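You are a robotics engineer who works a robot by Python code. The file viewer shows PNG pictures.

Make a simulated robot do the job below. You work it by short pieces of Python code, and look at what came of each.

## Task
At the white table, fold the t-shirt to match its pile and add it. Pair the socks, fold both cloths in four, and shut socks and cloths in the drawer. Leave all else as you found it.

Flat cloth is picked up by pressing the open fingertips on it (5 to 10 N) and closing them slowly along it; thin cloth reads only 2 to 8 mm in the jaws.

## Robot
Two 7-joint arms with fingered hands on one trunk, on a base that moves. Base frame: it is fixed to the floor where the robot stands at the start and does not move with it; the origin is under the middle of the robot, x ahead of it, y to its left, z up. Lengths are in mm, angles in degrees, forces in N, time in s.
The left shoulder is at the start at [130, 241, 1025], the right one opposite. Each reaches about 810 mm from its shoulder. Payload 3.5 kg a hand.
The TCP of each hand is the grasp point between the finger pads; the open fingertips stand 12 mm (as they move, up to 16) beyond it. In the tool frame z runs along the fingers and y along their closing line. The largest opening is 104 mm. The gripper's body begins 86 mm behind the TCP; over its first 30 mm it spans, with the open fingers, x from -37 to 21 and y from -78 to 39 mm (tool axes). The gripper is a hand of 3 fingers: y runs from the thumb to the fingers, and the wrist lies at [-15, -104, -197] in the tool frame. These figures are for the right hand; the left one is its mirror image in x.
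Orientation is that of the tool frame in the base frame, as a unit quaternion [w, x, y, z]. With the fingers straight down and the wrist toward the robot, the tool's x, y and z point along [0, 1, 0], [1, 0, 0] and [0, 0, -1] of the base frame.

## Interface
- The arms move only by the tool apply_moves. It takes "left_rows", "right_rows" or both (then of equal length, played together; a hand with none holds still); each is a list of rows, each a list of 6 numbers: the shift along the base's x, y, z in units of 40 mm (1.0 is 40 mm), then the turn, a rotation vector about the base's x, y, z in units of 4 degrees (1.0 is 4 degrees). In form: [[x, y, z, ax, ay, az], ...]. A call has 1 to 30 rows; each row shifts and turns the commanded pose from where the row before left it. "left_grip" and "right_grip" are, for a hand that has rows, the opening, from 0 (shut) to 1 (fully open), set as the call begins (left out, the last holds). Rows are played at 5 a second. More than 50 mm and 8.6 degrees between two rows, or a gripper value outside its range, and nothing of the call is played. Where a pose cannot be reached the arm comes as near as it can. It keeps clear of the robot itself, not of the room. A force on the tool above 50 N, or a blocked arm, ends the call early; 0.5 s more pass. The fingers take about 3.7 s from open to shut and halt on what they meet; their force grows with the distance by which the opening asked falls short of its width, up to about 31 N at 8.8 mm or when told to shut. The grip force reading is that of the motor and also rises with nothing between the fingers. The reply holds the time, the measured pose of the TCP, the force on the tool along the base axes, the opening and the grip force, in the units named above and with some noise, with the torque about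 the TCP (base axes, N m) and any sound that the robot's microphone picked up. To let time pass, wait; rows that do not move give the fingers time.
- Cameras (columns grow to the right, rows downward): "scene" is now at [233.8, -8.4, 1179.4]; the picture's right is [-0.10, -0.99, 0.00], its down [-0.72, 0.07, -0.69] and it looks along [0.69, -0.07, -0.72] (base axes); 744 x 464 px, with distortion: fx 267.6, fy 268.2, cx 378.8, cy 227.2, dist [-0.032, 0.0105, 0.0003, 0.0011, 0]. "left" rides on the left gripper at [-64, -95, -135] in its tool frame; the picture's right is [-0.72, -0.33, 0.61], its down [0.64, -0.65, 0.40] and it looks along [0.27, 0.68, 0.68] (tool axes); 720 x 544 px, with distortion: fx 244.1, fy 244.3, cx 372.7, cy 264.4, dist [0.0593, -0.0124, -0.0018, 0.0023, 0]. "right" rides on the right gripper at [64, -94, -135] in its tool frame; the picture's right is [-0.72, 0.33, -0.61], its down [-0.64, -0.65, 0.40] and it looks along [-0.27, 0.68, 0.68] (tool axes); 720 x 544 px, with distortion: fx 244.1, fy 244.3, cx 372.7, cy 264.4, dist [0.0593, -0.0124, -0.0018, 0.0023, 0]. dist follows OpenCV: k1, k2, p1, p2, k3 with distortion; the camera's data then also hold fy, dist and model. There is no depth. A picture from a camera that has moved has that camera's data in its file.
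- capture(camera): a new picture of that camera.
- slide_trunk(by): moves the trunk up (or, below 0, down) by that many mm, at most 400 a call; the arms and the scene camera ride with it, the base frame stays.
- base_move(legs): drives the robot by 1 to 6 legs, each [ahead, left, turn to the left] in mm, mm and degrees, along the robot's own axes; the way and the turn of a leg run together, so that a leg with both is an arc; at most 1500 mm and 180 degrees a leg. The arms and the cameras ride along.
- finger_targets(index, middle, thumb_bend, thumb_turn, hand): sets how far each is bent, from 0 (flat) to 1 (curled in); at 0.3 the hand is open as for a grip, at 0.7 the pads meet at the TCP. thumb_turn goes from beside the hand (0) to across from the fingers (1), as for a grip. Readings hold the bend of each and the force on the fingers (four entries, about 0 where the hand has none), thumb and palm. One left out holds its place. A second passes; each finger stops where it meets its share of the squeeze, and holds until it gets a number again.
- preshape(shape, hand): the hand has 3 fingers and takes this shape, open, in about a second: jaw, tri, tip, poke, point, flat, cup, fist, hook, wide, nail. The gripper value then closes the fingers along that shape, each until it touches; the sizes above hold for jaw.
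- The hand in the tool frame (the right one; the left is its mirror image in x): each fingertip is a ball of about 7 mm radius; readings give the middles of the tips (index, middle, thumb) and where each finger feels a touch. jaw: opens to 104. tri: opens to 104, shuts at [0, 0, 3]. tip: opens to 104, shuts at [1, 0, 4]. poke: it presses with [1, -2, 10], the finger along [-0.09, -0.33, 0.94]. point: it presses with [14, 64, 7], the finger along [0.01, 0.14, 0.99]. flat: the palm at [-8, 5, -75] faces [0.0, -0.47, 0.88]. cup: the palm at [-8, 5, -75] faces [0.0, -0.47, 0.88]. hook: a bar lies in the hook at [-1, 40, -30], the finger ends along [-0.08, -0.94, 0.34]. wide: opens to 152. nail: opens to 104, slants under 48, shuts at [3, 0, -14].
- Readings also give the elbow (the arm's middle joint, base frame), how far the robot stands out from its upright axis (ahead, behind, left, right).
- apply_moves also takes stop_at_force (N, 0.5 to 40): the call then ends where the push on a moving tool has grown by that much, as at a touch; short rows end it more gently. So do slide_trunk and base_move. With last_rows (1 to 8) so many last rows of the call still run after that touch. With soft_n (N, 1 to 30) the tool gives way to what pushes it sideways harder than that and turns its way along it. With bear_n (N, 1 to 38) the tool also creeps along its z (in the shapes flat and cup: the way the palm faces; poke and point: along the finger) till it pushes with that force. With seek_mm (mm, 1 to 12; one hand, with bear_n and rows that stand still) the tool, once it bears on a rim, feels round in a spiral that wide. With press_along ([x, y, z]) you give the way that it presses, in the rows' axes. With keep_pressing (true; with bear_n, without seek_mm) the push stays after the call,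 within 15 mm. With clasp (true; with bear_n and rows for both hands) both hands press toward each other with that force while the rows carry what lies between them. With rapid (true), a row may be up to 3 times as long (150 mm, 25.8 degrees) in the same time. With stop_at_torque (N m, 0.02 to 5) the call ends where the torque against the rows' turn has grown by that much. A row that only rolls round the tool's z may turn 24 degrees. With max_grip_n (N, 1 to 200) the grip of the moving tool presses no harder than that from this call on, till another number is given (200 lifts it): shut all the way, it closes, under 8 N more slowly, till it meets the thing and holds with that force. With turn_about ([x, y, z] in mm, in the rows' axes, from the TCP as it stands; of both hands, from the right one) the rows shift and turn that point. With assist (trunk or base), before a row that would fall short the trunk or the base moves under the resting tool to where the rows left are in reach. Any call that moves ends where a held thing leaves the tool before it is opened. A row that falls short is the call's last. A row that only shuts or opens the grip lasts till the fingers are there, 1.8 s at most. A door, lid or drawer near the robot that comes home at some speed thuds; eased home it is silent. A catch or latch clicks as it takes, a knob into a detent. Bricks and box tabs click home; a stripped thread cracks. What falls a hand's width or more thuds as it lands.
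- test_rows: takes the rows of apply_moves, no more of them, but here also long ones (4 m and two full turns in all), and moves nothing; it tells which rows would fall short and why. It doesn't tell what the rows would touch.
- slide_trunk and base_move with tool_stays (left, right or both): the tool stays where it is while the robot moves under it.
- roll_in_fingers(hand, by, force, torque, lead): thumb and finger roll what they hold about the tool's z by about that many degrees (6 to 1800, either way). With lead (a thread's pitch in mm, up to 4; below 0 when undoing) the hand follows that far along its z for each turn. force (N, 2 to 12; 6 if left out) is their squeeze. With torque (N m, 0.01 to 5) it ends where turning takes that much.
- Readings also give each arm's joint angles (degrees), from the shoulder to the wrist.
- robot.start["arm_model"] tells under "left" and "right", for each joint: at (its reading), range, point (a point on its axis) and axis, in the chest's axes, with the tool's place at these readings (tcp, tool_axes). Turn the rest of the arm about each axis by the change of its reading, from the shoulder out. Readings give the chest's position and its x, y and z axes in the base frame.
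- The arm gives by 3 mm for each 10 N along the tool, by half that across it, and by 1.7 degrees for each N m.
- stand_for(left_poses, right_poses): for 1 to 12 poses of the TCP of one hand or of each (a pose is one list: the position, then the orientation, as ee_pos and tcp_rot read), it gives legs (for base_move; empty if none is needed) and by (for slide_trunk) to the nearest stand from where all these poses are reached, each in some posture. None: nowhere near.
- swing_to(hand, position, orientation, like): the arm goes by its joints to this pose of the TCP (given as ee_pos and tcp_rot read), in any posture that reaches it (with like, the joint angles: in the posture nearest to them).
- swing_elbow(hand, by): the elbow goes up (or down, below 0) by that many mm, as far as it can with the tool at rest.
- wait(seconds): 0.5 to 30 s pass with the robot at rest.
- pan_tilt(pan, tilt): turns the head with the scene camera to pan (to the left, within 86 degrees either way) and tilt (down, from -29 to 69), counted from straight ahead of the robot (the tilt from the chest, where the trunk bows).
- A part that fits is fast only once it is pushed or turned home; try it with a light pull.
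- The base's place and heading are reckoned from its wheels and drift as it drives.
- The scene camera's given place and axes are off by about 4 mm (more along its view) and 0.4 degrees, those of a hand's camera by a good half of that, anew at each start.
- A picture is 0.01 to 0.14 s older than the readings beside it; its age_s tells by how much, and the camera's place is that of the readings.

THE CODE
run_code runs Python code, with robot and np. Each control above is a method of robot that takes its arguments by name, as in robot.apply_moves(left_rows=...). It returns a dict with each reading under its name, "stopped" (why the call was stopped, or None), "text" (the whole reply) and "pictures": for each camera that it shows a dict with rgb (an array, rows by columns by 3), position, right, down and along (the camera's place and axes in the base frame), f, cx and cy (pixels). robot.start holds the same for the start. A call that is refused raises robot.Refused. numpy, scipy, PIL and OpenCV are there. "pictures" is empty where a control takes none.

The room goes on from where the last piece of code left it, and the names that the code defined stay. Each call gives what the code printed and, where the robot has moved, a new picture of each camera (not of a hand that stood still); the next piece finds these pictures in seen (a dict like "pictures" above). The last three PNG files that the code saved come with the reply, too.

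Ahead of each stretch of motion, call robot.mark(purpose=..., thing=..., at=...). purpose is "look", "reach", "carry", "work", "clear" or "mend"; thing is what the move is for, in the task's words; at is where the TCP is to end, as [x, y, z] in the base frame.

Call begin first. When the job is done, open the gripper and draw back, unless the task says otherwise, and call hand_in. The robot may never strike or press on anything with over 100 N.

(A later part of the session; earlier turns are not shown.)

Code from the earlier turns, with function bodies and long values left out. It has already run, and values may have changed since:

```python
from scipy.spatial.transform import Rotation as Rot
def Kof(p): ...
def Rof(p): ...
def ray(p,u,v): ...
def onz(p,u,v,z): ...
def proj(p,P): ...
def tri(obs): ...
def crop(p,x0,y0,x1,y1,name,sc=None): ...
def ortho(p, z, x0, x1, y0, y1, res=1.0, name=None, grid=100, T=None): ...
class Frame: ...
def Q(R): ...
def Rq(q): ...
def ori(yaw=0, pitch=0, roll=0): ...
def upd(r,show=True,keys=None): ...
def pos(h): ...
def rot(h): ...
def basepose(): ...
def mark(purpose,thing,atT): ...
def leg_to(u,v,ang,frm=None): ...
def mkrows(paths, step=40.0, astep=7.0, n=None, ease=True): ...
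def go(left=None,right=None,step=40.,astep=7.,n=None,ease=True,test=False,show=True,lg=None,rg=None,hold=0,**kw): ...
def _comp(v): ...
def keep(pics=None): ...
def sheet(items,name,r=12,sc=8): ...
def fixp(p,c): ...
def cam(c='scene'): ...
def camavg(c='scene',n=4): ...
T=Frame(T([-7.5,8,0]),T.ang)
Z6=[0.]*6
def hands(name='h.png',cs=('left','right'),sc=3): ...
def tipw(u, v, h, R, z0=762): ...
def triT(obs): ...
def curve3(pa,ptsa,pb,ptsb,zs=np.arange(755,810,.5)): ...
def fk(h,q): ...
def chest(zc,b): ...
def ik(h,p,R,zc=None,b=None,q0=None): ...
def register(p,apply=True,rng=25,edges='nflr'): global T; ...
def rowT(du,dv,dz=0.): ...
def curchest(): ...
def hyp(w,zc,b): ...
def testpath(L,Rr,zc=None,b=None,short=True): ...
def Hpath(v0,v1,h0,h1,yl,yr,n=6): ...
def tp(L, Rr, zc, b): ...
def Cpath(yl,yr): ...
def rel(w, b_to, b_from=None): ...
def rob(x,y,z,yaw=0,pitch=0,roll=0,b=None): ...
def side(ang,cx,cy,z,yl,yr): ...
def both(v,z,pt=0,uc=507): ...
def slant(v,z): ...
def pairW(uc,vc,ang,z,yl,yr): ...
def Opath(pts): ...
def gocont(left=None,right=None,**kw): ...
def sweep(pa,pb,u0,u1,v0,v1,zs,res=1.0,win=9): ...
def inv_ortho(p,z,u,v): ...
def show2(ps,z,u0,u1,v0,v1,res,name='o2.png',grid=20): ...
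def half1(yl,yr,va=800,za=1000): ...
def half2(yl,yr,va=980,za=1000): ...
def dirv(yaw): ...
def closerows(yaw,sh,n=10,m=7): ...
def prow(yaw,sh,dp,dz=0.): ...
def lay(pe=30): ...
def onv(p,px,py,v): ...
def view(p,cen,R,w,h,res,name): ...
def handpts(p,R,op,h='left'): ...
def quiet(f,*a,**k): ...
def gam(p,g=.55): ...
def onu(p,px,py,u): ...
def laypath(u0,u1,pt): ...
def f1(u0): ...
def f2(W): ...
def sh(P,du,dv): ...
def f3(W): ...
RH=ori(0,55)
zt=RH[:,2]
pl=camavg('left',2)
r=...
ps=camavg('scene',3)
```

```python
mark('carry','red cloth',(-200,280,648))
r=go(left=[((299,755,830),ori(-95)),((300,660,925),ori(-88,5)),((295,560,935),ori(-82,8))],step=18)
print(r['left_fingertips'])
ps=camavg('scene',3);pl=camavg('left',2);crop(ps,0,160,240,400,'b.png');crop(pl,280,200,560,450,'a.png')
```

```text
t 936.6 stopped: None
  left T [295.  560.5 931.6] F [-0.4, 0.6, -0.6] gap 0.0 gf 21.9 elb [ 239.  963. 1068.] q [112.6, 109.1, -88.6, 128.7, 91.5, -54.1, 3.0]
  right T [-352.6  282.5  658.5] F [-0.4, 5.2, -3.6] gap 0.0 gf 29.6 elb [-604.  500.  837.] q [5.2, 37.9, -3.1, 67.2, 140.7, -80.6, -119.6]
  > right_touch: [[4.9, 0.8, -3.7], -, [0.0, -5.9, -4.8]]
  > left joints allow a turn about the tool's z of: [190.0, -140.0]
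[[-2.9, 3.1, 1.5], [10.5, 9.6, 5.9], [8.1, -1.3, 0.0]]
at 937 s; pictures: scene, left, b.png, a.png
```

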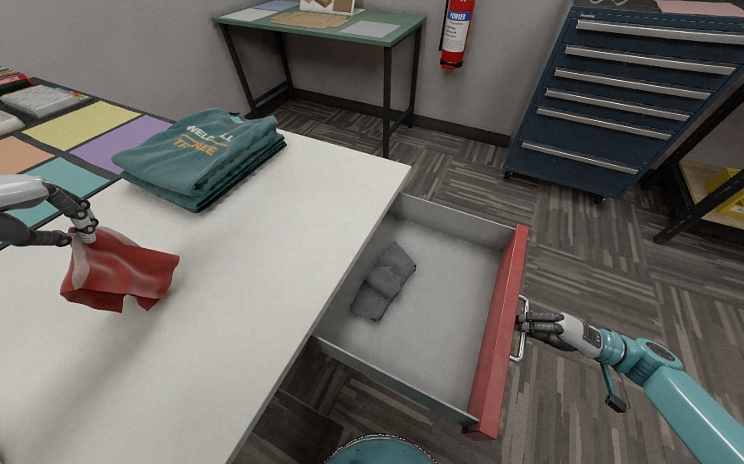

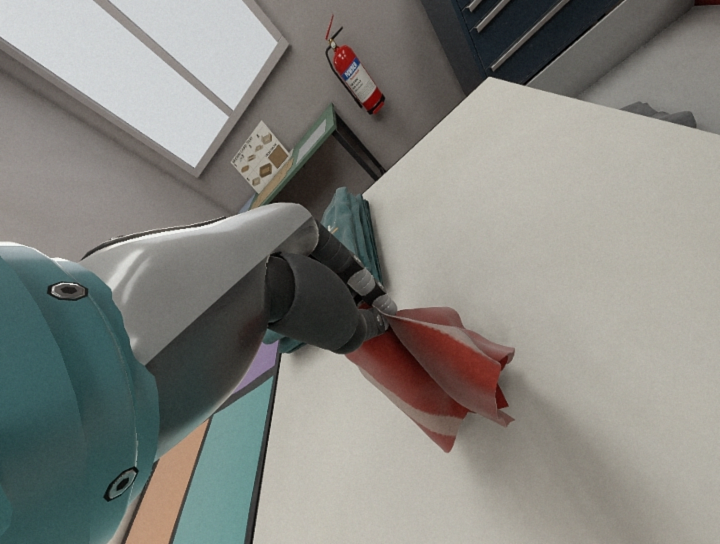

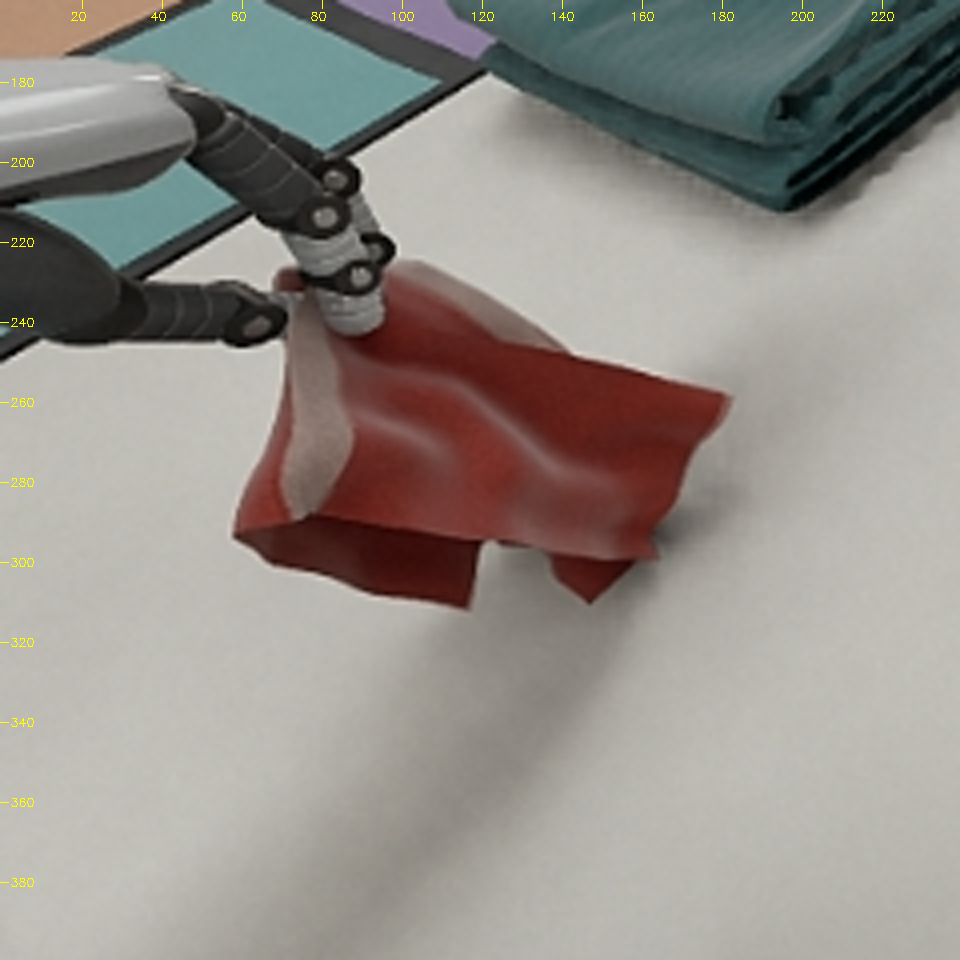

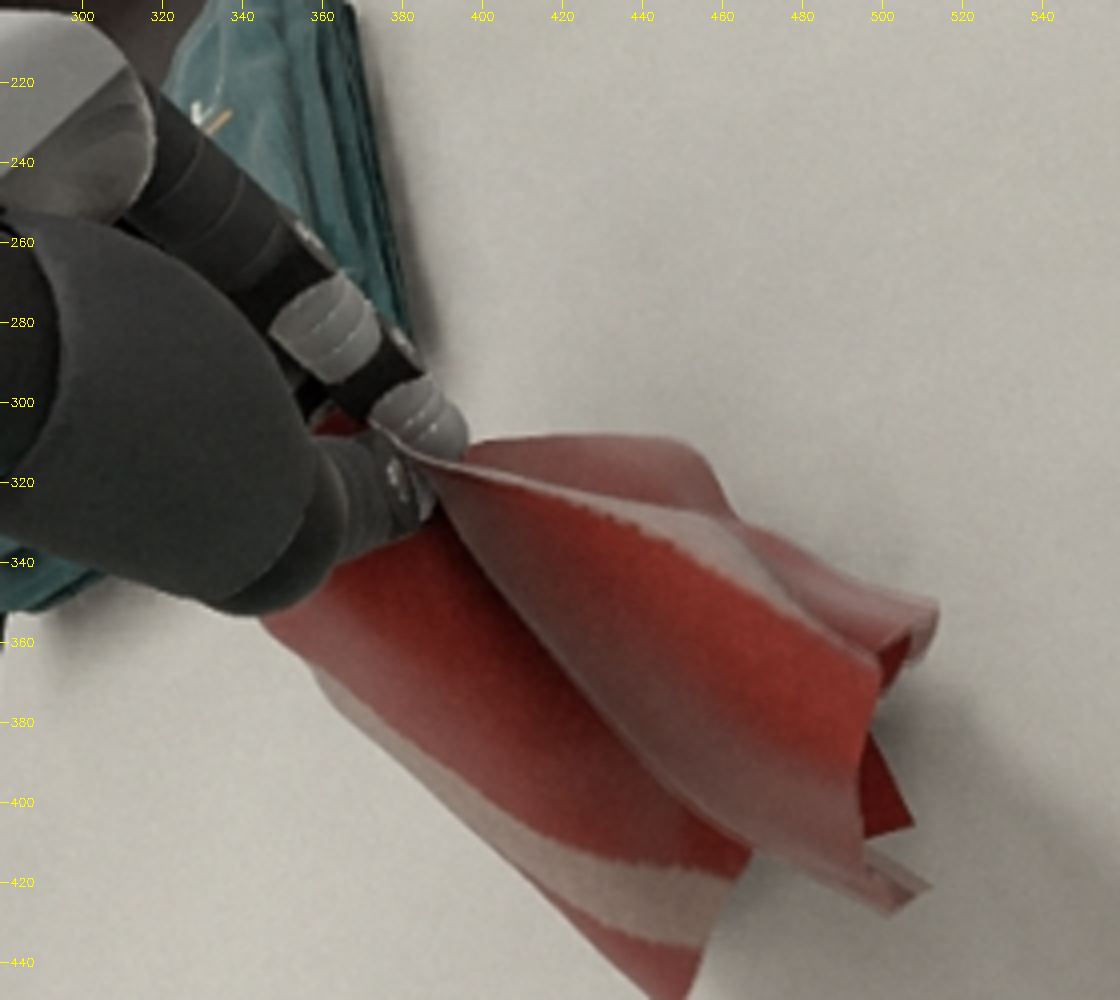

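```python
print(pos('left'))
cand_s=[(182,258.5),(163.5,299),(147,310),(116.5,311.5),(58,292.5),(80,289)]
cand_l=[(514,351),(508,406),(512,421),(503,428),(448,451),(467,412),(498,365),(495,416)]
import io,contextlib
for s in cand_s:
    res=[(triT([(ps,*s),(pl,*l)]),l) for l in cand_l]
    res=sorted(res,key=lambda x:x[0][1][0])[:3]
    print(s,[(a[0].round().tolist(),a[1][0],l) for a,l in res])
```

```text
[295.01206224 560.53196121 931.6       ]
(182, 258.5) [([257.0, 532.0, 803.0], 35.4, (514, 351)), ([280.0, 529.0, 781.0], 36.6, (498, 365)), ([351.0, 529.0, 718.0], 48.5, (467, 412))]
(163.5, 299) [([250.0, 566.0, 789.0], 1.6, (514, 351)), ([274.0, 564.0, 766.0], 2.4, (498, 365)), ([360.0, 566.0, 675.0], 2.5, (467, 412))]
(147, 310) [([308.0, 595.0, 738.0], 0.3, (495, 416)), ([286.0, 595.0, 760.0], 0.8, (508, 406)), ([428.0, 594.0, 621.0], 3.3, (448, 451))]
(116.5, 311.5) [([288.0, 618.0, 803.0], 0.5, (503, 428)), ([276.0, 617.0, 813.0], 0.6, (512, 421)), ([271.0, 613.0, 820.0], 3.3, (508, 406))]
(58, 292.5) [([273.0, 626.0, 904.0], 0.4, (467, 412)), ([232.0, 621.0, 934.0], 2.0, (514, 351)), ([242.0, 621.0, 927.0], 2.4, (498, 365))]
(80, 289) [([247.0, 611.0, 907.0], 0.6, (498, 365)), ([235.0, 611.0, 915.0], 0.9, (514, 351)), ([285.0, 616.0, 878.0], 3.2, (467, 412))]
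at 937 s; pictures: none, as the robot has not moved
```

```python
L=[((285,630,950),ori(-88,0)),((280,712,945),ori(-90,-5)),((280,700,922),ori(-90,-10)),((280,660,900),ori(-90,-15)),((280,610,862),ori(-90,-18)),((280,572,818),ori(-90,-18)),((280,552,783),ori(-90,-15))]
t=go(left=L,test=True)
if 'every row is in reach' in t['text']:
    mark('mend','red cloth',(280,552,783))
    r=go(left=L,step=18)
    print(r['left_fingertips'])
    ps=camavg('scene',3);pl=camavg('left',2)
    show2([pl,ps],770,160,400,500,780,0.4,'a.png',grid=20)
```

```text
TEST 12 every row is in reach
left fingertips at the last pose, as now bent (base frame): [[737.0, 112.0, 781.0], [752.0, 110.0, 776.0], [747.0, 119.0, 784.0]]
t 943.2 stopped: None
  left T [279.6 552.4 782.9] F [-0.5, 0.9, 0.1] gap 0.0 gf 21.9 elb [ 288.  873. 1072.] q [94.6, 88.9, -96.7, 117.6, 80.0, -53.9, 5.8]
  right T [-352.6  282.3  658.5] F [-0.6, 4.8, -4.3] gap 0.0 gf 29.9 elb [-602.  499.  839.] q [5.9, 37.4, -3.6, 65.5, 140.4, -81.3, -120.1]
  > right_touch: [[4.9, 0.2, -3.9], -, [0.4, -6.5, -4.3]]
  > left joints allow a turn about the tool's z of: [180.0, -150.0]
[[-2.9, 3.1, 1.5], [10.5, 9.6, 5.9], [7.2, -0.8, -0.3]]
at 943 s; pictures: scene, left, a.png
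```

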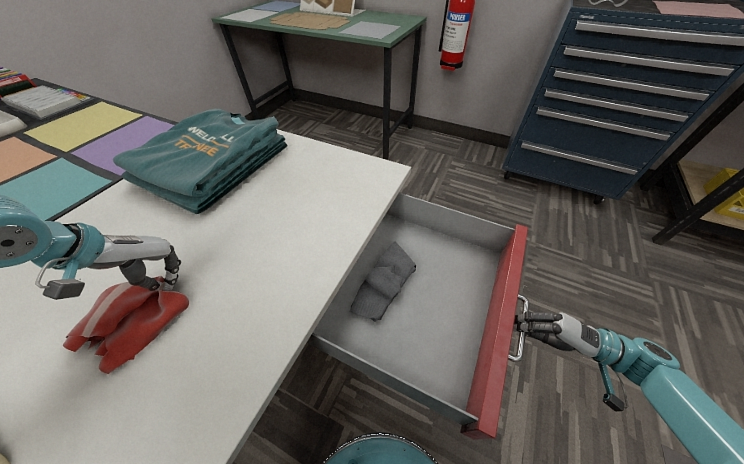

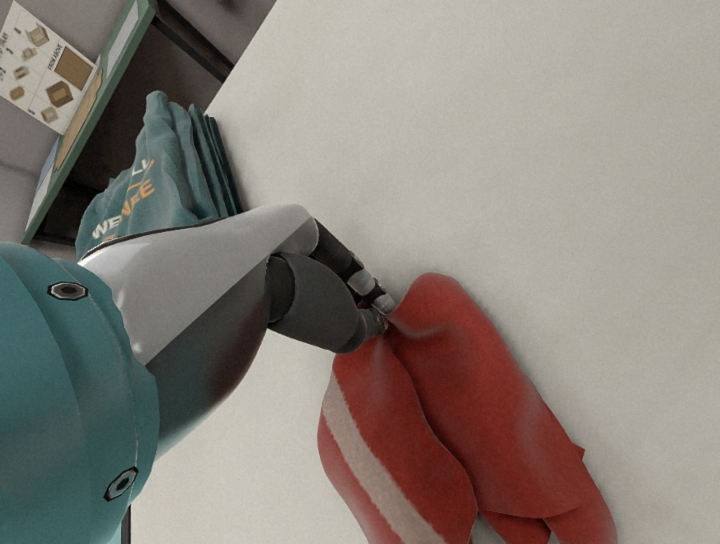

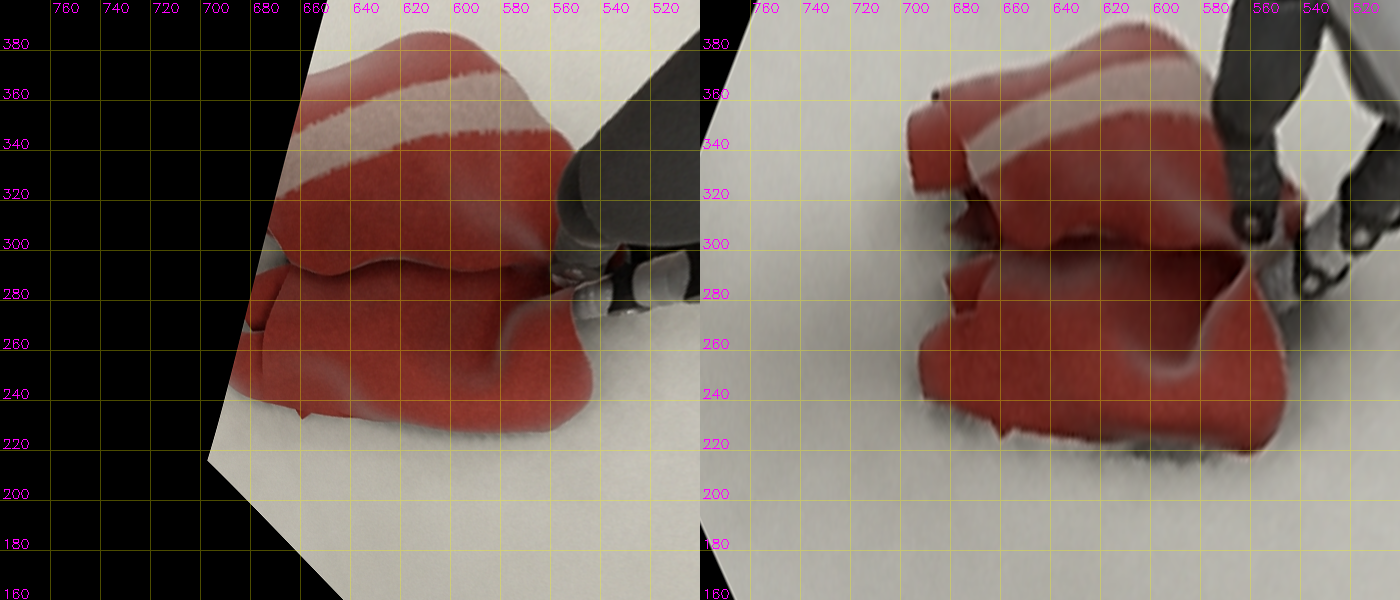

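```python
r=robot.apply_moves(left_rows=[rowT(0,-2)]*5,left_grip=0.3);upd(r,False)
r=gocont(left=[((280,530,800),ori(-90,-12)),((285,535,850),ori(-90,-8)),((300,560,890),ori(-90,0))],step=18)
ps=camavg('scene',4);pl=camavg('left',3)
show2([pl,ps],770,160,420,480,760,0.4,'a.png',grid=20);crop(ps,40,240,220,400,'b.png')
```

```text
t 946.7 stopped: None
  left T [299.7 559.9 890.4] F [-0.7, 0.4, -0.7] gap 33.1 gf 0.1 elb [ 256.  939. 1077.] q [108.7, 103.0, -92.7, 121.9, 94.8, -55.1, -7.8]
  right T [-352.6  282.2  658.4] F [-0.6, 5.1, -4.3] gap 0.0 gf 29.7 elb [-601.  499.  839.] q [5.9, 37.3, -3.4, 65.5, 140.2, -81.3, -120.0]
  > right_touch: [[5.1, 0.2, -3.9], -, [0.3, -5.7, -4.7]]
  > left joints allow a turn about the tool's z of: [180.0, -150.0]
at 947 s; pictures: scene, left, a.png, b.png
```

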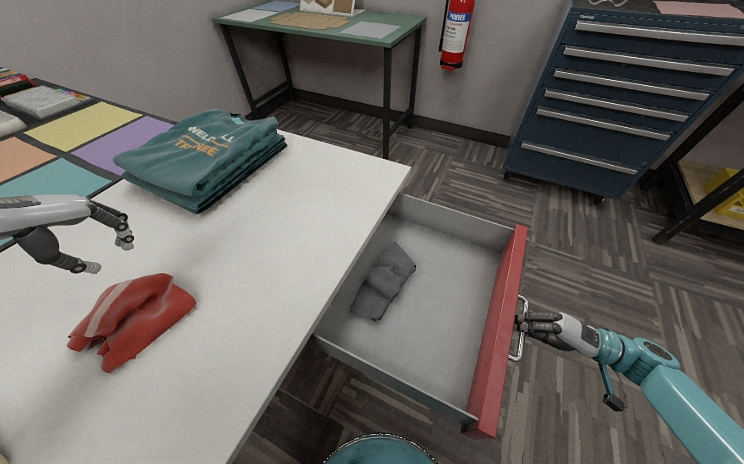

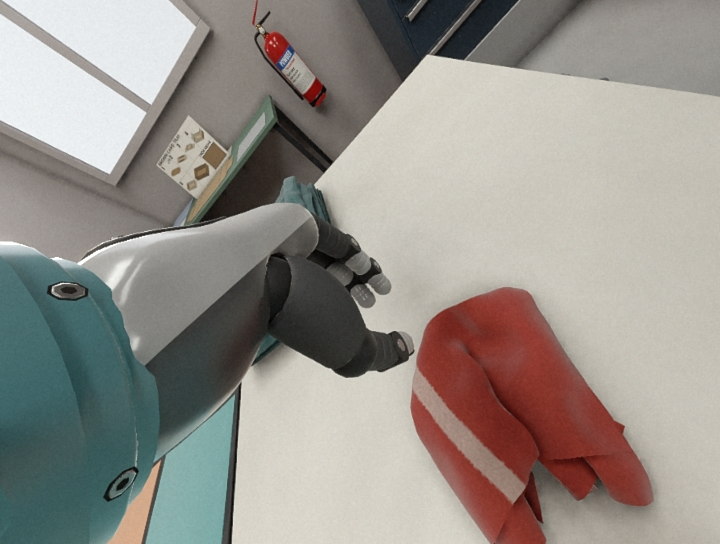

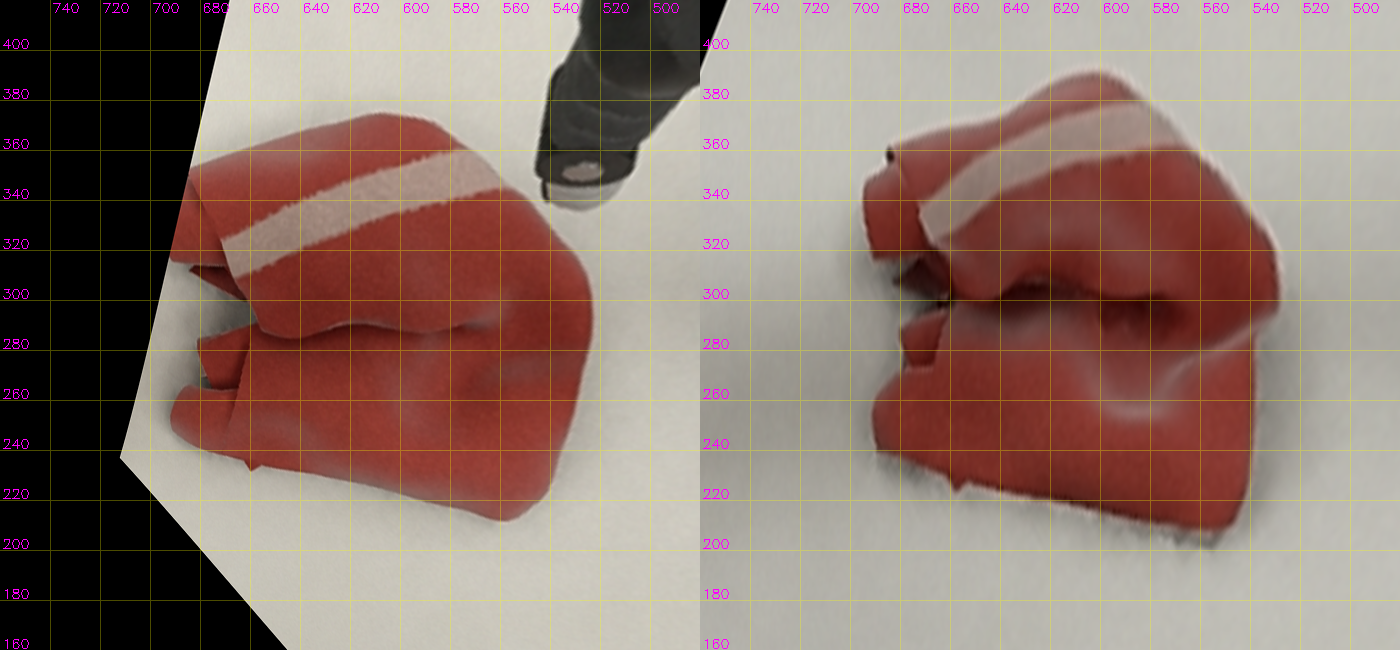

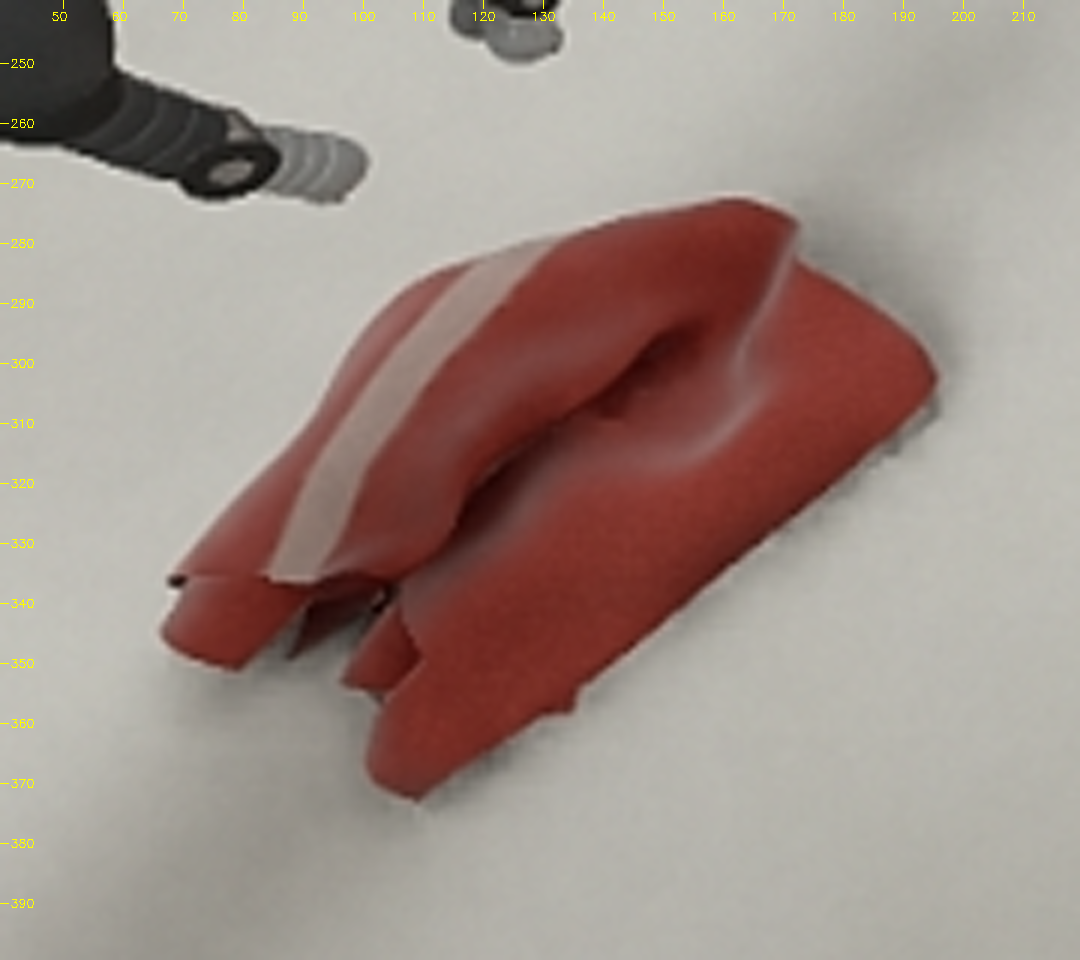

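```python
def dl(vn,vf,u0=-110,u1=-205,z1=643):
    W=[(u0,860),(u0,730),(u0-45,700),(u1+10,665),(u1,z1)]
    return [((u,vn,z),ori(180)) for u,z in W],[((u,vf,z),ori(0)) for u,z in W]
preL=[((150,420,920),ori(-130))];preR=[((-420,282,720),ori(0,55)),((-400,200,880),ori(0,20))]
for vn,vf in ((225,132),(250,157),(430,337)):
    L,R_=dl(vn,vf)
    print(vn,vf);t=go(left=preL*2+L,right=preR+R_,test=True)
show2([ps],635,-330,40,60,520,0.7,'a.png',grid=50)
```

```text
225 132
TEST 32 left hand would fall short: row 14, 15, 16 (row 14: joint 2 at its end (1 is at the shoulder); short by 20.0 mm and 0.0 degrees; the last pose is in reach with the trunk moved by -150.0 mm; with assist the robot looks for a place from which the rows are in reach)
left fingertips at the last pose, as now bent (base frame): [[349.0, -343.0, 639.0], [355.0, -359.0, 639.0], [396.0, -334.0, 640.0]]
right fingertips at the last pose, as now bent (base frame): [[398.0, -426.0, 641.0], [399.0, -441.0, 644.0], [392.0, -434.0, 643.0]]
250 157
TEST 31 left hand would fall short: row 15, 16 (row 15: joint 2 at its end (1 is at the shoulder); short by 22.0 mm and 0.0 degrees; the last pose is in reach with the trunk moved by -100.0 mm; with assist the robot looks for a place from which the rows are in reach)
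left fingertips at the last pose, as now bent (base frame): [[342.0, -318.0, 639.0], [347.0, -335.0, 639.0], [389.0, -310.0, 640.0]]
right fingertips at the last pose, as now bent (base frame): [[390.0, -402.0, 642.0], [392.0, -417.0, 644.0], [384.0, -410.0, 643.0]]
430 337
TEST 31 every row is in reach
left fingertips at the last pose, as now bent (base frame): [[289.0, -147.0, 639.0], [294.0, -163.0, 639.0], [335.0, -139.0, 640.0]]
right fingertips at the last pose, as now bent (base frame): [[337.0, -230.0, 641.0], [338.0, -245.0, 644.0], [331.0, -238.0, 643.0]]
at 947 s; pictures: scene, a.png
```

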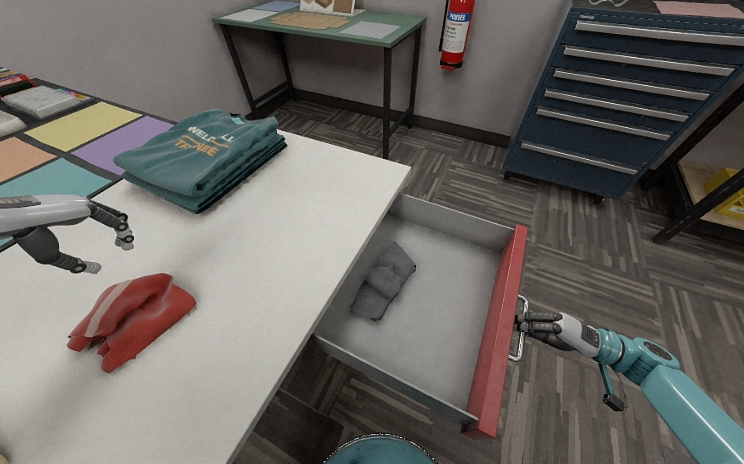

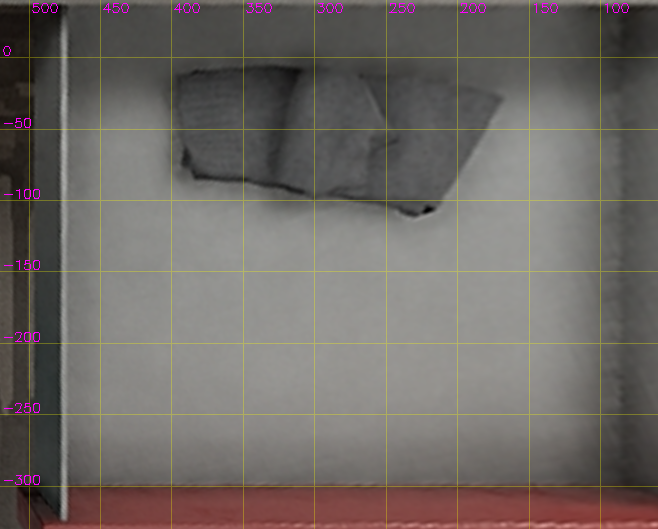

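```python
for hd in (-72,-78):
    bt=[-255,765,hd]
    L,R_=dl(222,129,-130,-215)
    print(hd,end=' ');t=go(left=preL*2+[rel(w,bt) for w in L],right=preR+[rel(w,bt) for w in R_],test=True)
pR=pos('right')
R_=[(pR-zt*45+[-5,0,4],RH),((-420,270,800),ori(-5,35)),rob(520,-230,900,50,10)]
t=go(right=R_,test=True)
if 'every row is in reach' in t['text']:
    mark('clear','drawer',R_[-1][0])
    r=robot.apply_moves(right_rows=[Z6]*5,right_grip=0.42);upd(r,True)
    r=gocont(right=R_,step=30)
```

```text
-72 TEST 31 left hand would fall short: row 15, 16 (row 15: the arm is stretched; short by 11.0 mm and 0.0 degrees; the last pose is in reach with the trunk moved by -100.0 mm; with assist the robot looks for a place from which the rows are in reach)
left fingertips at the last pose, as now bent (base frame): [[390.0, -322.0, 639.0], [397.0, -337.0, 639.0], [435.0, -308.0, 640.0]]
right fingertips at the last pose, as now bent (base frame): [[447.0, -398.0, 641.0], [451.0, -413.0, 643.0], [443.0, -407.0, 642.0]]
-78 TEST 33 every row is in reach
left fingertips at the last pose, as now bent (base frame): [[439.0, -294.0, 639.0], [447.0, -309.0, 639.0], [482.0, -276.0, 640.0]]
right fingertips at the last pose, as now bent (base frame): [[504.0, -364.0, 642.0], [509.0, -378.0, 644.0], [500.0, -373.0, 643.0]]
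TEST 12 every row is in reach
right fingertips at the last pose, as now bent (base frame): [[332.0, -374.0, 899.0], [329.0, -389.0, 900.0], [324.0, -380.0, 898.0]]
t 949.7 stopped: None
  left T [299.9 560.1 889.9] F [-0.5, 0.3, -0.6] gap 33.1 gf 0.0 elb [ 256.  939. 1077.] q [108.7, 102.9, -92.7, 121.9, 94.7, -55.2, -7.7]
  right T [-352.6  282.3  658.4] F [-0.3, 0.0, 0.6] gap 42.5 gf 0.0 elb [-601.  499.  839.] q [6.0, 37.3, -3.5, 65.4, 140.2, -81.4, -120.0]
  > left_mean force: [-0.64, 0.6, -0.64]
  > right_mean force: [-0.92, 0.65, -1.19]
  > right joints allow a turn about the tool's z of: [120.0, -80.0]
t 953.3 stopped: None
  left T [299.6 560.1 890.1] F [-1.0, 0.8, -0.2] gap 33.1 gf 0.0 elb [ 256.  939. 1077.] q [108.7, 102.9, -92.6, 121.9, 94.7, -55.3, -7.7]
  right T [-256.6  200.8  900.7] F [1.0, -0.9, 0.0] gap 42.5 gf 0.1 elb [-630.  350. 1146.] q [-37.8, 112.1, 43.8, 117.0, 109.0, -29.1, -15.0]
  > right joints allow a turn about the tool's z of: [0.0, -170.0]
at 953 s; pictures: scene, right
```

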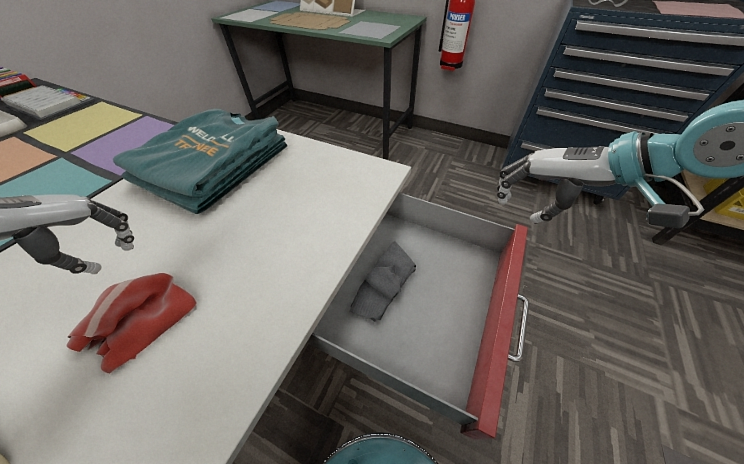

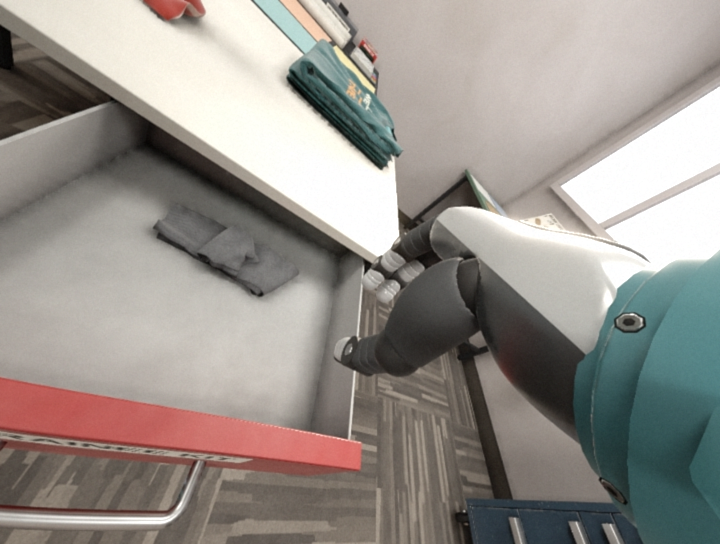

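```python
mark('reach','yellow cloth',(282,853,800))
r=robot.base_move(legs=[leg_to(-241,795,0)]);upd(r,True)
ps=camavg('scene',4);register(ps);print(basepose(),pos('left'),pos('right'))
show2([ps],768,180,440,500,1000,0.4,'a.png',grid=20)
```

```text
t 956.7 stopped: None
  left T [ 194.8 1210.7  890. ] F [-0.6, -0.6, -0.6] gap 33.1 gf 0.1 elb [-165. 1335. 1077.] q [108.7, 103.0, -92.6, 121.9, 94.7, -55.3, -7.7]
  right T [278.1 553.4 901.7] F [1.6, 0.5, -0.1] gap 42.5 gf 0.0 elb [ -19.  281. 1146.] q [-37.7, 112.0, 43.9, 117.0, 109.1, -29.2, -15.2]
reg [1.46 1.32 0.32] {'n': (41, -0.6), 'f': (38, -4.1), 'l': (32, -0.1), 'r': (3, -1.9)}
[-238.13825425  797.05800505   -0.97548672] [ 196.31281177 1210.25849056  890.        ] [276.01135124 552.4877837  901.7       ]
at 957 s; pictures: scene, right, left, a.png
```

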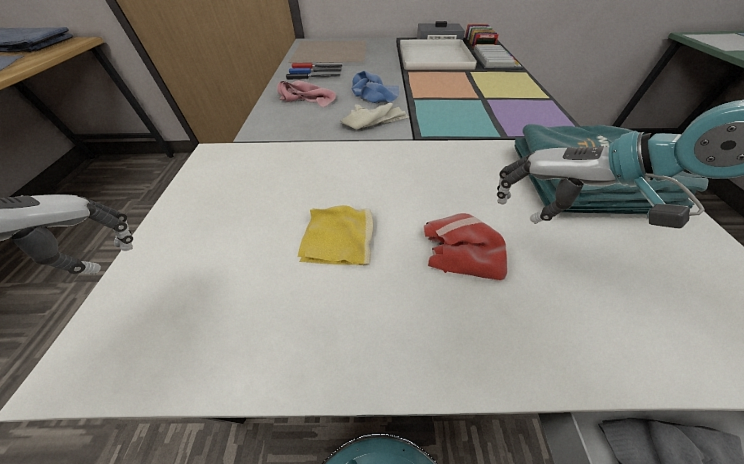

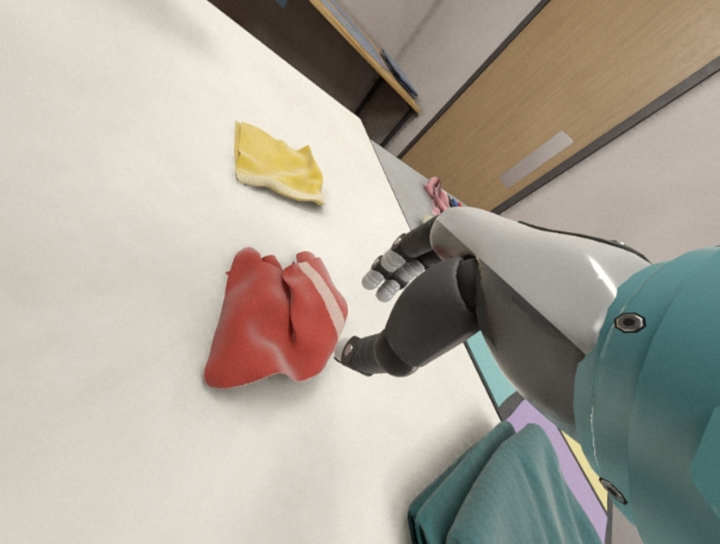

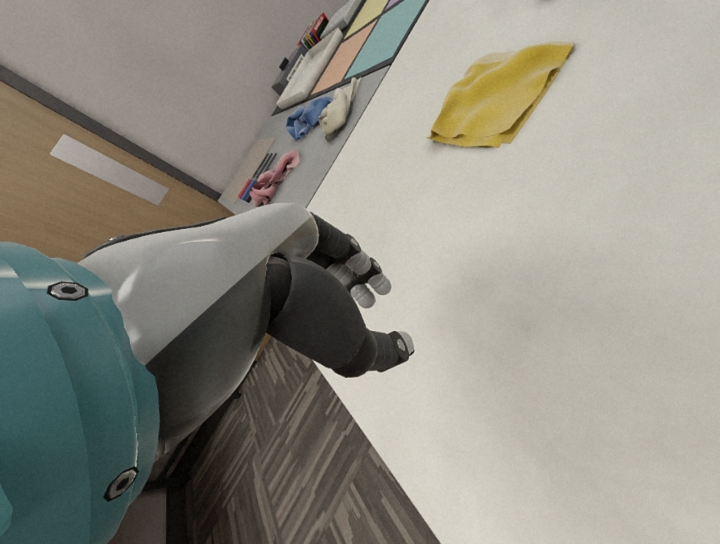

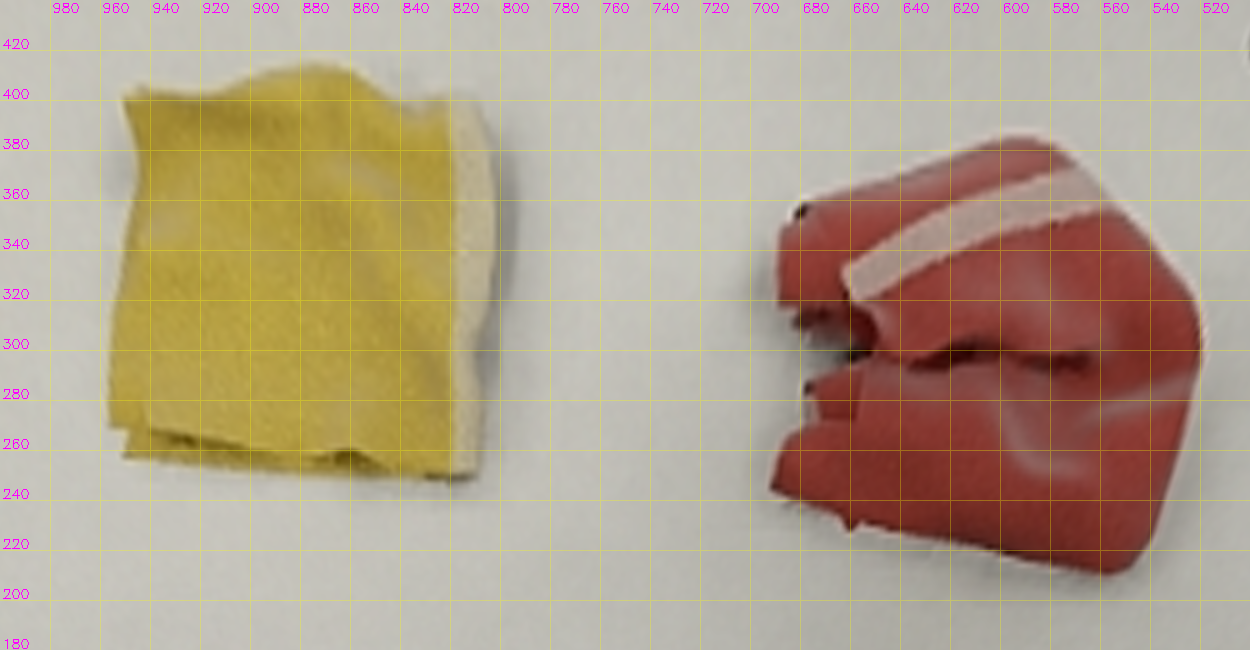

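```python
UN,UF,VM=290.,381.,862.
AL=[((270,1000,880),ori(-65)),((UN,890,840),ori(-90)),((UN,VM,800),ori(-90))]
AR=[((340,700,880),ori(72,5)),((UF,830,840),ori(90)),((UF,VM,800),ori(90))]
L,R_=f2([(VM,772),(VM,880)])
t=go(left=AL+L,right=AR+R_,test=True)
print([(j['range']) for j in robot.start['arm_model']['right']['joints']] if 'joints' in robot.start['arm_model']['right'] else robot.start['arm_model']['right'])
```

```text
TEST 17 right hand would fall short: row 8, 9, 10, 11, 12, 13 (row 8: joint 1, 2 at its end (1 is at the shoulder); short by 16.0 mm and 2.0 degrees; another posture of the arm reaches the last pose; with assist the robot looks for a place from which the rows are in reach)
left fingertips at the last pose, as now bent (base frame): [[658.0, 391.0, 876.0], [674.0, 396.0, 876.0], [650.0, 438.0, 877.0]]
right fingertips at the last pose, as now bent (base frame): [[729.0, 468.0, 876.0], [745.0, 473.0, 876.0], [753.0, 414.0, 877.0]]
{'at': [-1.94, 77.65, 20.57, 141.18, 55.85, -73.59, 48.11], 'range': [[-66.0, 170.0], [-23.0, 147.0], [-147.0, 147.0], [2.0, 144.0], [-164.0, 164.0], [-115.0, 115.0], [-172.0, 172.0]], 'point': [[20.0, -173.5, 0.0], [20.0, -240.5, 0.0], [19.4, -328.9, -19.3], [45.0, -537.3, -55.5], [119.5, -493.0, -20.2], [233.0, -357.8, 48.3], [278.0, -357.8, 16.7]], 'axis': [[0.0, -1.0, 0.0], [-0.9994, 0.0, 0.0338], [-0.0072, -0.9769, -0.2138], [-0.3203, -0.2003, 0.9259], [0.5995, 0.714, 0.3618], [0.4273, -0.6676, 0.6097], [0.8186, -0.0006, -0.5743]], 'slides': [False, False, False, False, False, False, False], 'tcp': [393.2, -342.8, -107.2], 'tool_axes': [[0.0004, 1.0, -0.0004], [0.9513, -0.0003, 0.3081], [0.3081, -0.0005, -0.9513]]}
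at 957 s; pictures: scene
```

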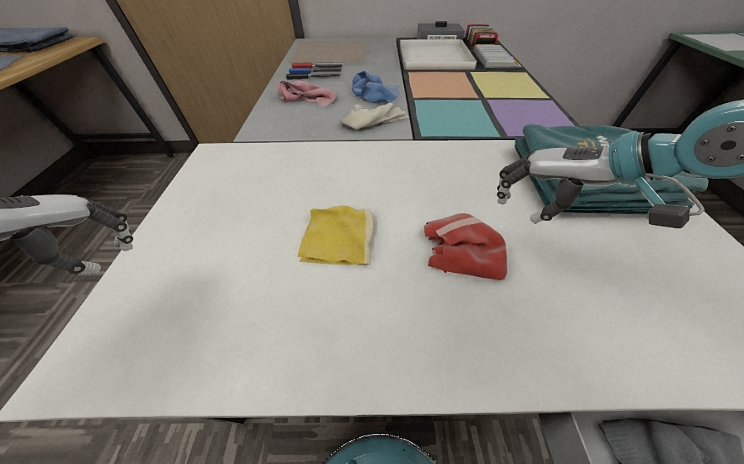

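```python
def quat(R):
    x,y,z,w=Rot.from_matrix(T.R@R).as_quat();return [float(w),float(x),float(y),float(z)]
print(quat(rot('right')),r['right_tcp_rot'])
r=robot.swing_to(hand='right',position=[float(x) for x in T((350,715,905))],orientation=quat(ori(75,3)),like=[95,22,-72,85,95,-62,-35]);upd(r,True)
AR=[((UF-10,780,875),ori(84)),((UF,840,840),ori(90)),((UF,VM,800),ori(90))]
t=go(left=AL+L,right=AR+R_,test=True)
if 'every row is in reach' in t['text']:
    r=go(left=AL,right=AR,lg=0.5,rg=0.5,step=30)
    pl=camavg('left',2);pr=camavg('right',2)
    show2([pl,pr],768,220,440,760,1000,0.35,'a.png',grid=20)
```

```text
[0.0170020913858686, 0.2000246045396306, 0.9761200701533975, 0.08301021088394671] [0.017, 0.2, 0.976, 0.083]
t 961.0 stopped: None
  left T [ 196.4 1210.2  889.9] F [-0.4, -0.3, -0.5] gap 33.1 gf 0.1 elb [-163. 1337. 1077.] q [108.7, 102.9, -92.8, 121.9, 94.6, -55.1, -7.7]
  right T [350.1 715.3 904.5] F [2.9, 0.4, -1.1] gap 42.5 gf 0.1 elb [ 132.  418. 1035.] q [92.0, 31.0, -68.2, 83.0, 96.2, -68.3, -28.5]
TEST 17 every row is in reach
left fingertips at the last pose, as now bent (base frame): [[658.0, 391.0, 877.0], [675.0, 396.0, 877.0], [650.0, 438.0, 878.0]]
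right fingertips at the last pose, as now bent (base frame): [[729.0, 468.0, 877.0], [745.0, 473.0, 877.0], [753.0, 414.0, 878.0]]
t 964.9 stopped: None
  left T [290.2 862.2 800.3] F [-1.0, -2.1, -1.0] gap 51.1 gf 0.0 elb [ 133. 1185. 1040.] q [95.4, 35.5, -93.4, 91.6, 106.8, -51.7, -42.3]
  right T [380.9 861.7 800.3] F [2.9, -0.3, -0.6] gap 50.4 gf 0.0 elb [ 158.  612. 1025.] q [92.1, -6.4, -79.6, 32.0, 105.7, -65.3, -61.6]
  > left joints allow a turn about the tool's z of: [80.0, -170.0]
  > right joints allow a turn about the tool's z of: [80.0, 0.0]
at 965 s; pictures: scene, right, left, a.png
```

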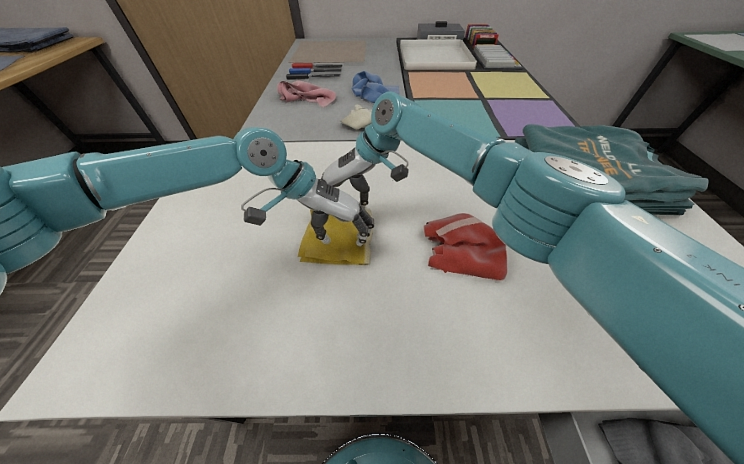

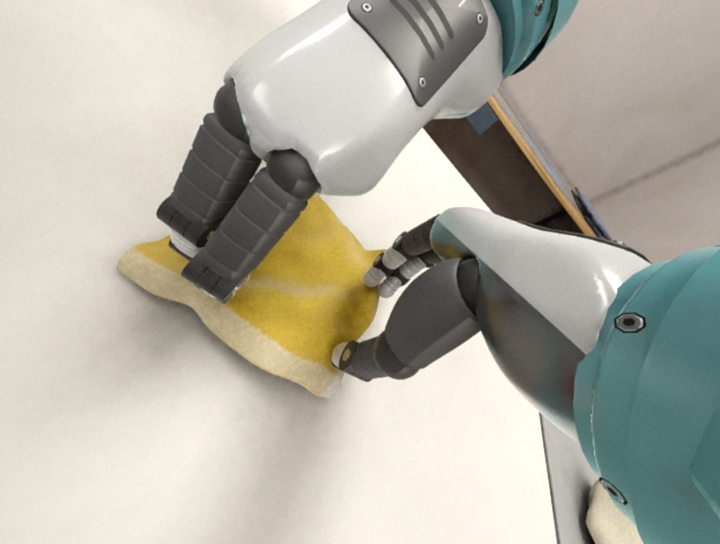

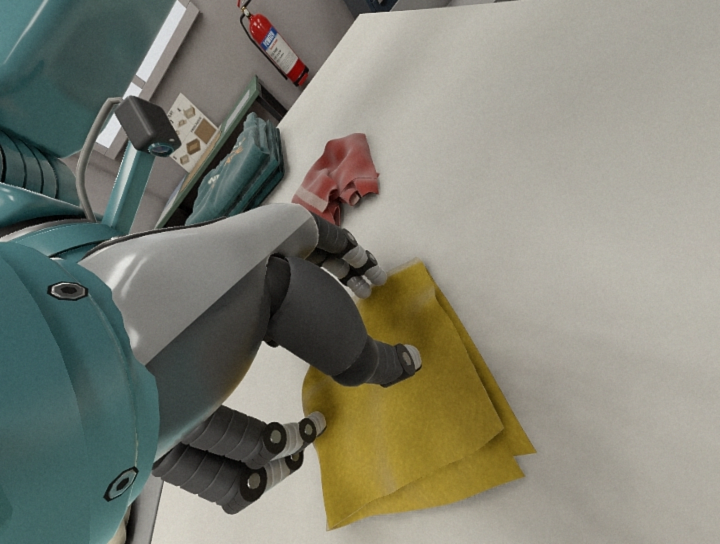

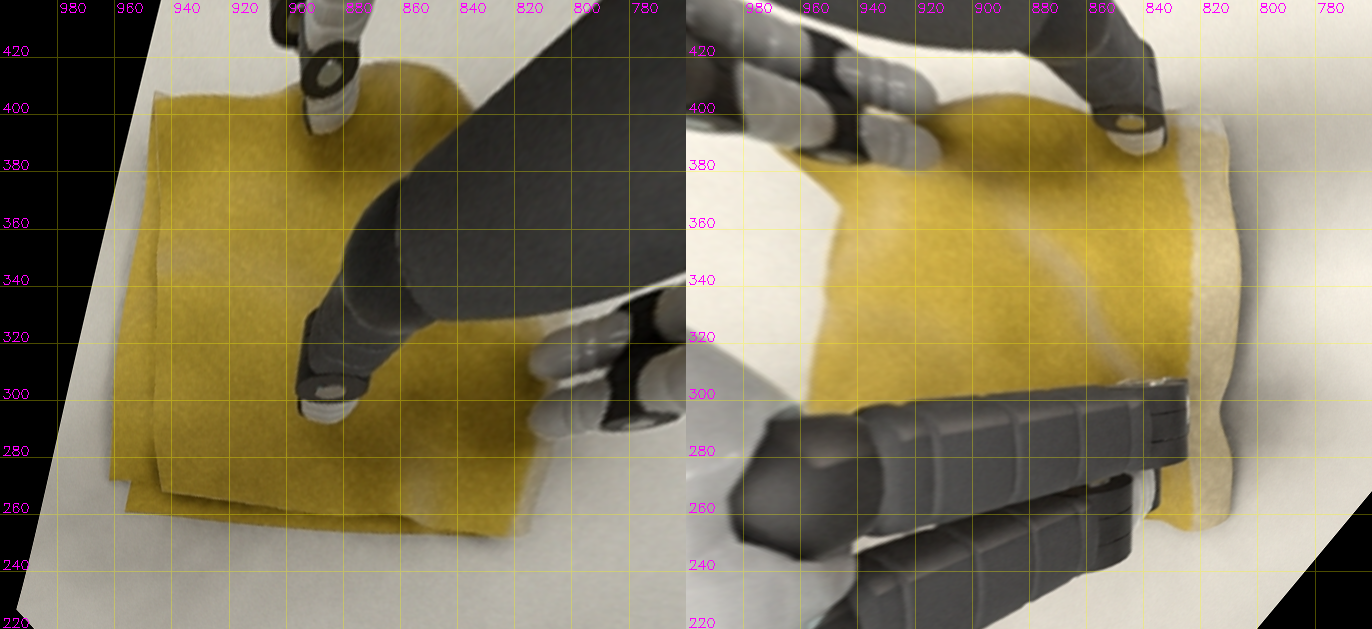

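```python
UN,UF,VM=291.,381.,864.
L,R_=f2([(VM,780)])
go(left=L,right=R_,step=12,show=False)
mark('work','yellow cloth',(UN,VM,774))
r=robot.apply_moves(left_rows=[Z6]*4,right_rows=[Z6]*4,bear_n=7);upd(r,True)
r=robot.apply_moves(left_rows=[Z6]*12,right_rows=[Z6]*12,left_grip=0,right_grip=0,bear_n=7,max_grip_n=18);upd(r,True)
print(r['left_fingertips'],r['right_fingertips'])
hands()
```

```text
t 967.3 stopped: None
  left T [291.1 863.3 773.3] F [-2.4, -1.2, 10.2] gap 51.5 gf 0.0 elb [ 132. 1181. 1025.] q [92.1, 34.7, -93.5, 89.4, 105.4, -50.0, -44.5]
  right T [381.  864.4 773.6] F [2.8, -1.0, 6.8] gap 52.2 gf 0.1 elb [ 149.  638. 1016.] q [89.9, -11.5, -78.2, 21.4, 105.6, -65.1, -67.9]
  > left_mean force: [-1.25, -1.64, 3.76]
  > right_mean force: [3.16, -0.83, 3.56]
  > left joints allow a turn about the tool's z of: [80.0, -170.0]
  > right joints allow a turn about the tool's z of: [80.0, 0.0]
t 970.3 stopped: None
  left T [292.4 862.7 775. ] F [0.3, -2.1, 6.2] gap 0.0 gf 17.9 elb [ 133. 1180. 1026.] q [92.4, 34.5, -93.5, 89.4, 105.2, -50.2, -44.1]
  right T [380.9 865.2 773.5] F [1.9, 0.1, 6.2] gap 1.1 gf 18.0 elb [ 150.  637. 1016.] q [89.8, -11.2, -78.1, 22.0, 105.6, -64.9, -67.6]
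  > left_mean force: [-0.4, -2.61, 7.42]
  > right_mean force: [2.29, -0.76, 6.57]
  > left joints allow a turn about the tool's z of: [80.0, -170.0]
  > right joints allow a turn about the tool's z of: [80.0, 0.0]
[[-8.3, 2.1, 3.1], [9.0, 4.0, 3.1], [0.2, -14.5, 4.2]] [[7.0, 0.0, 2.7], [-10.3, 1.1, 3.3], [0.8, -16.5, 2.6]]
at 970 s; pictures: scene, right, left, h.png
```

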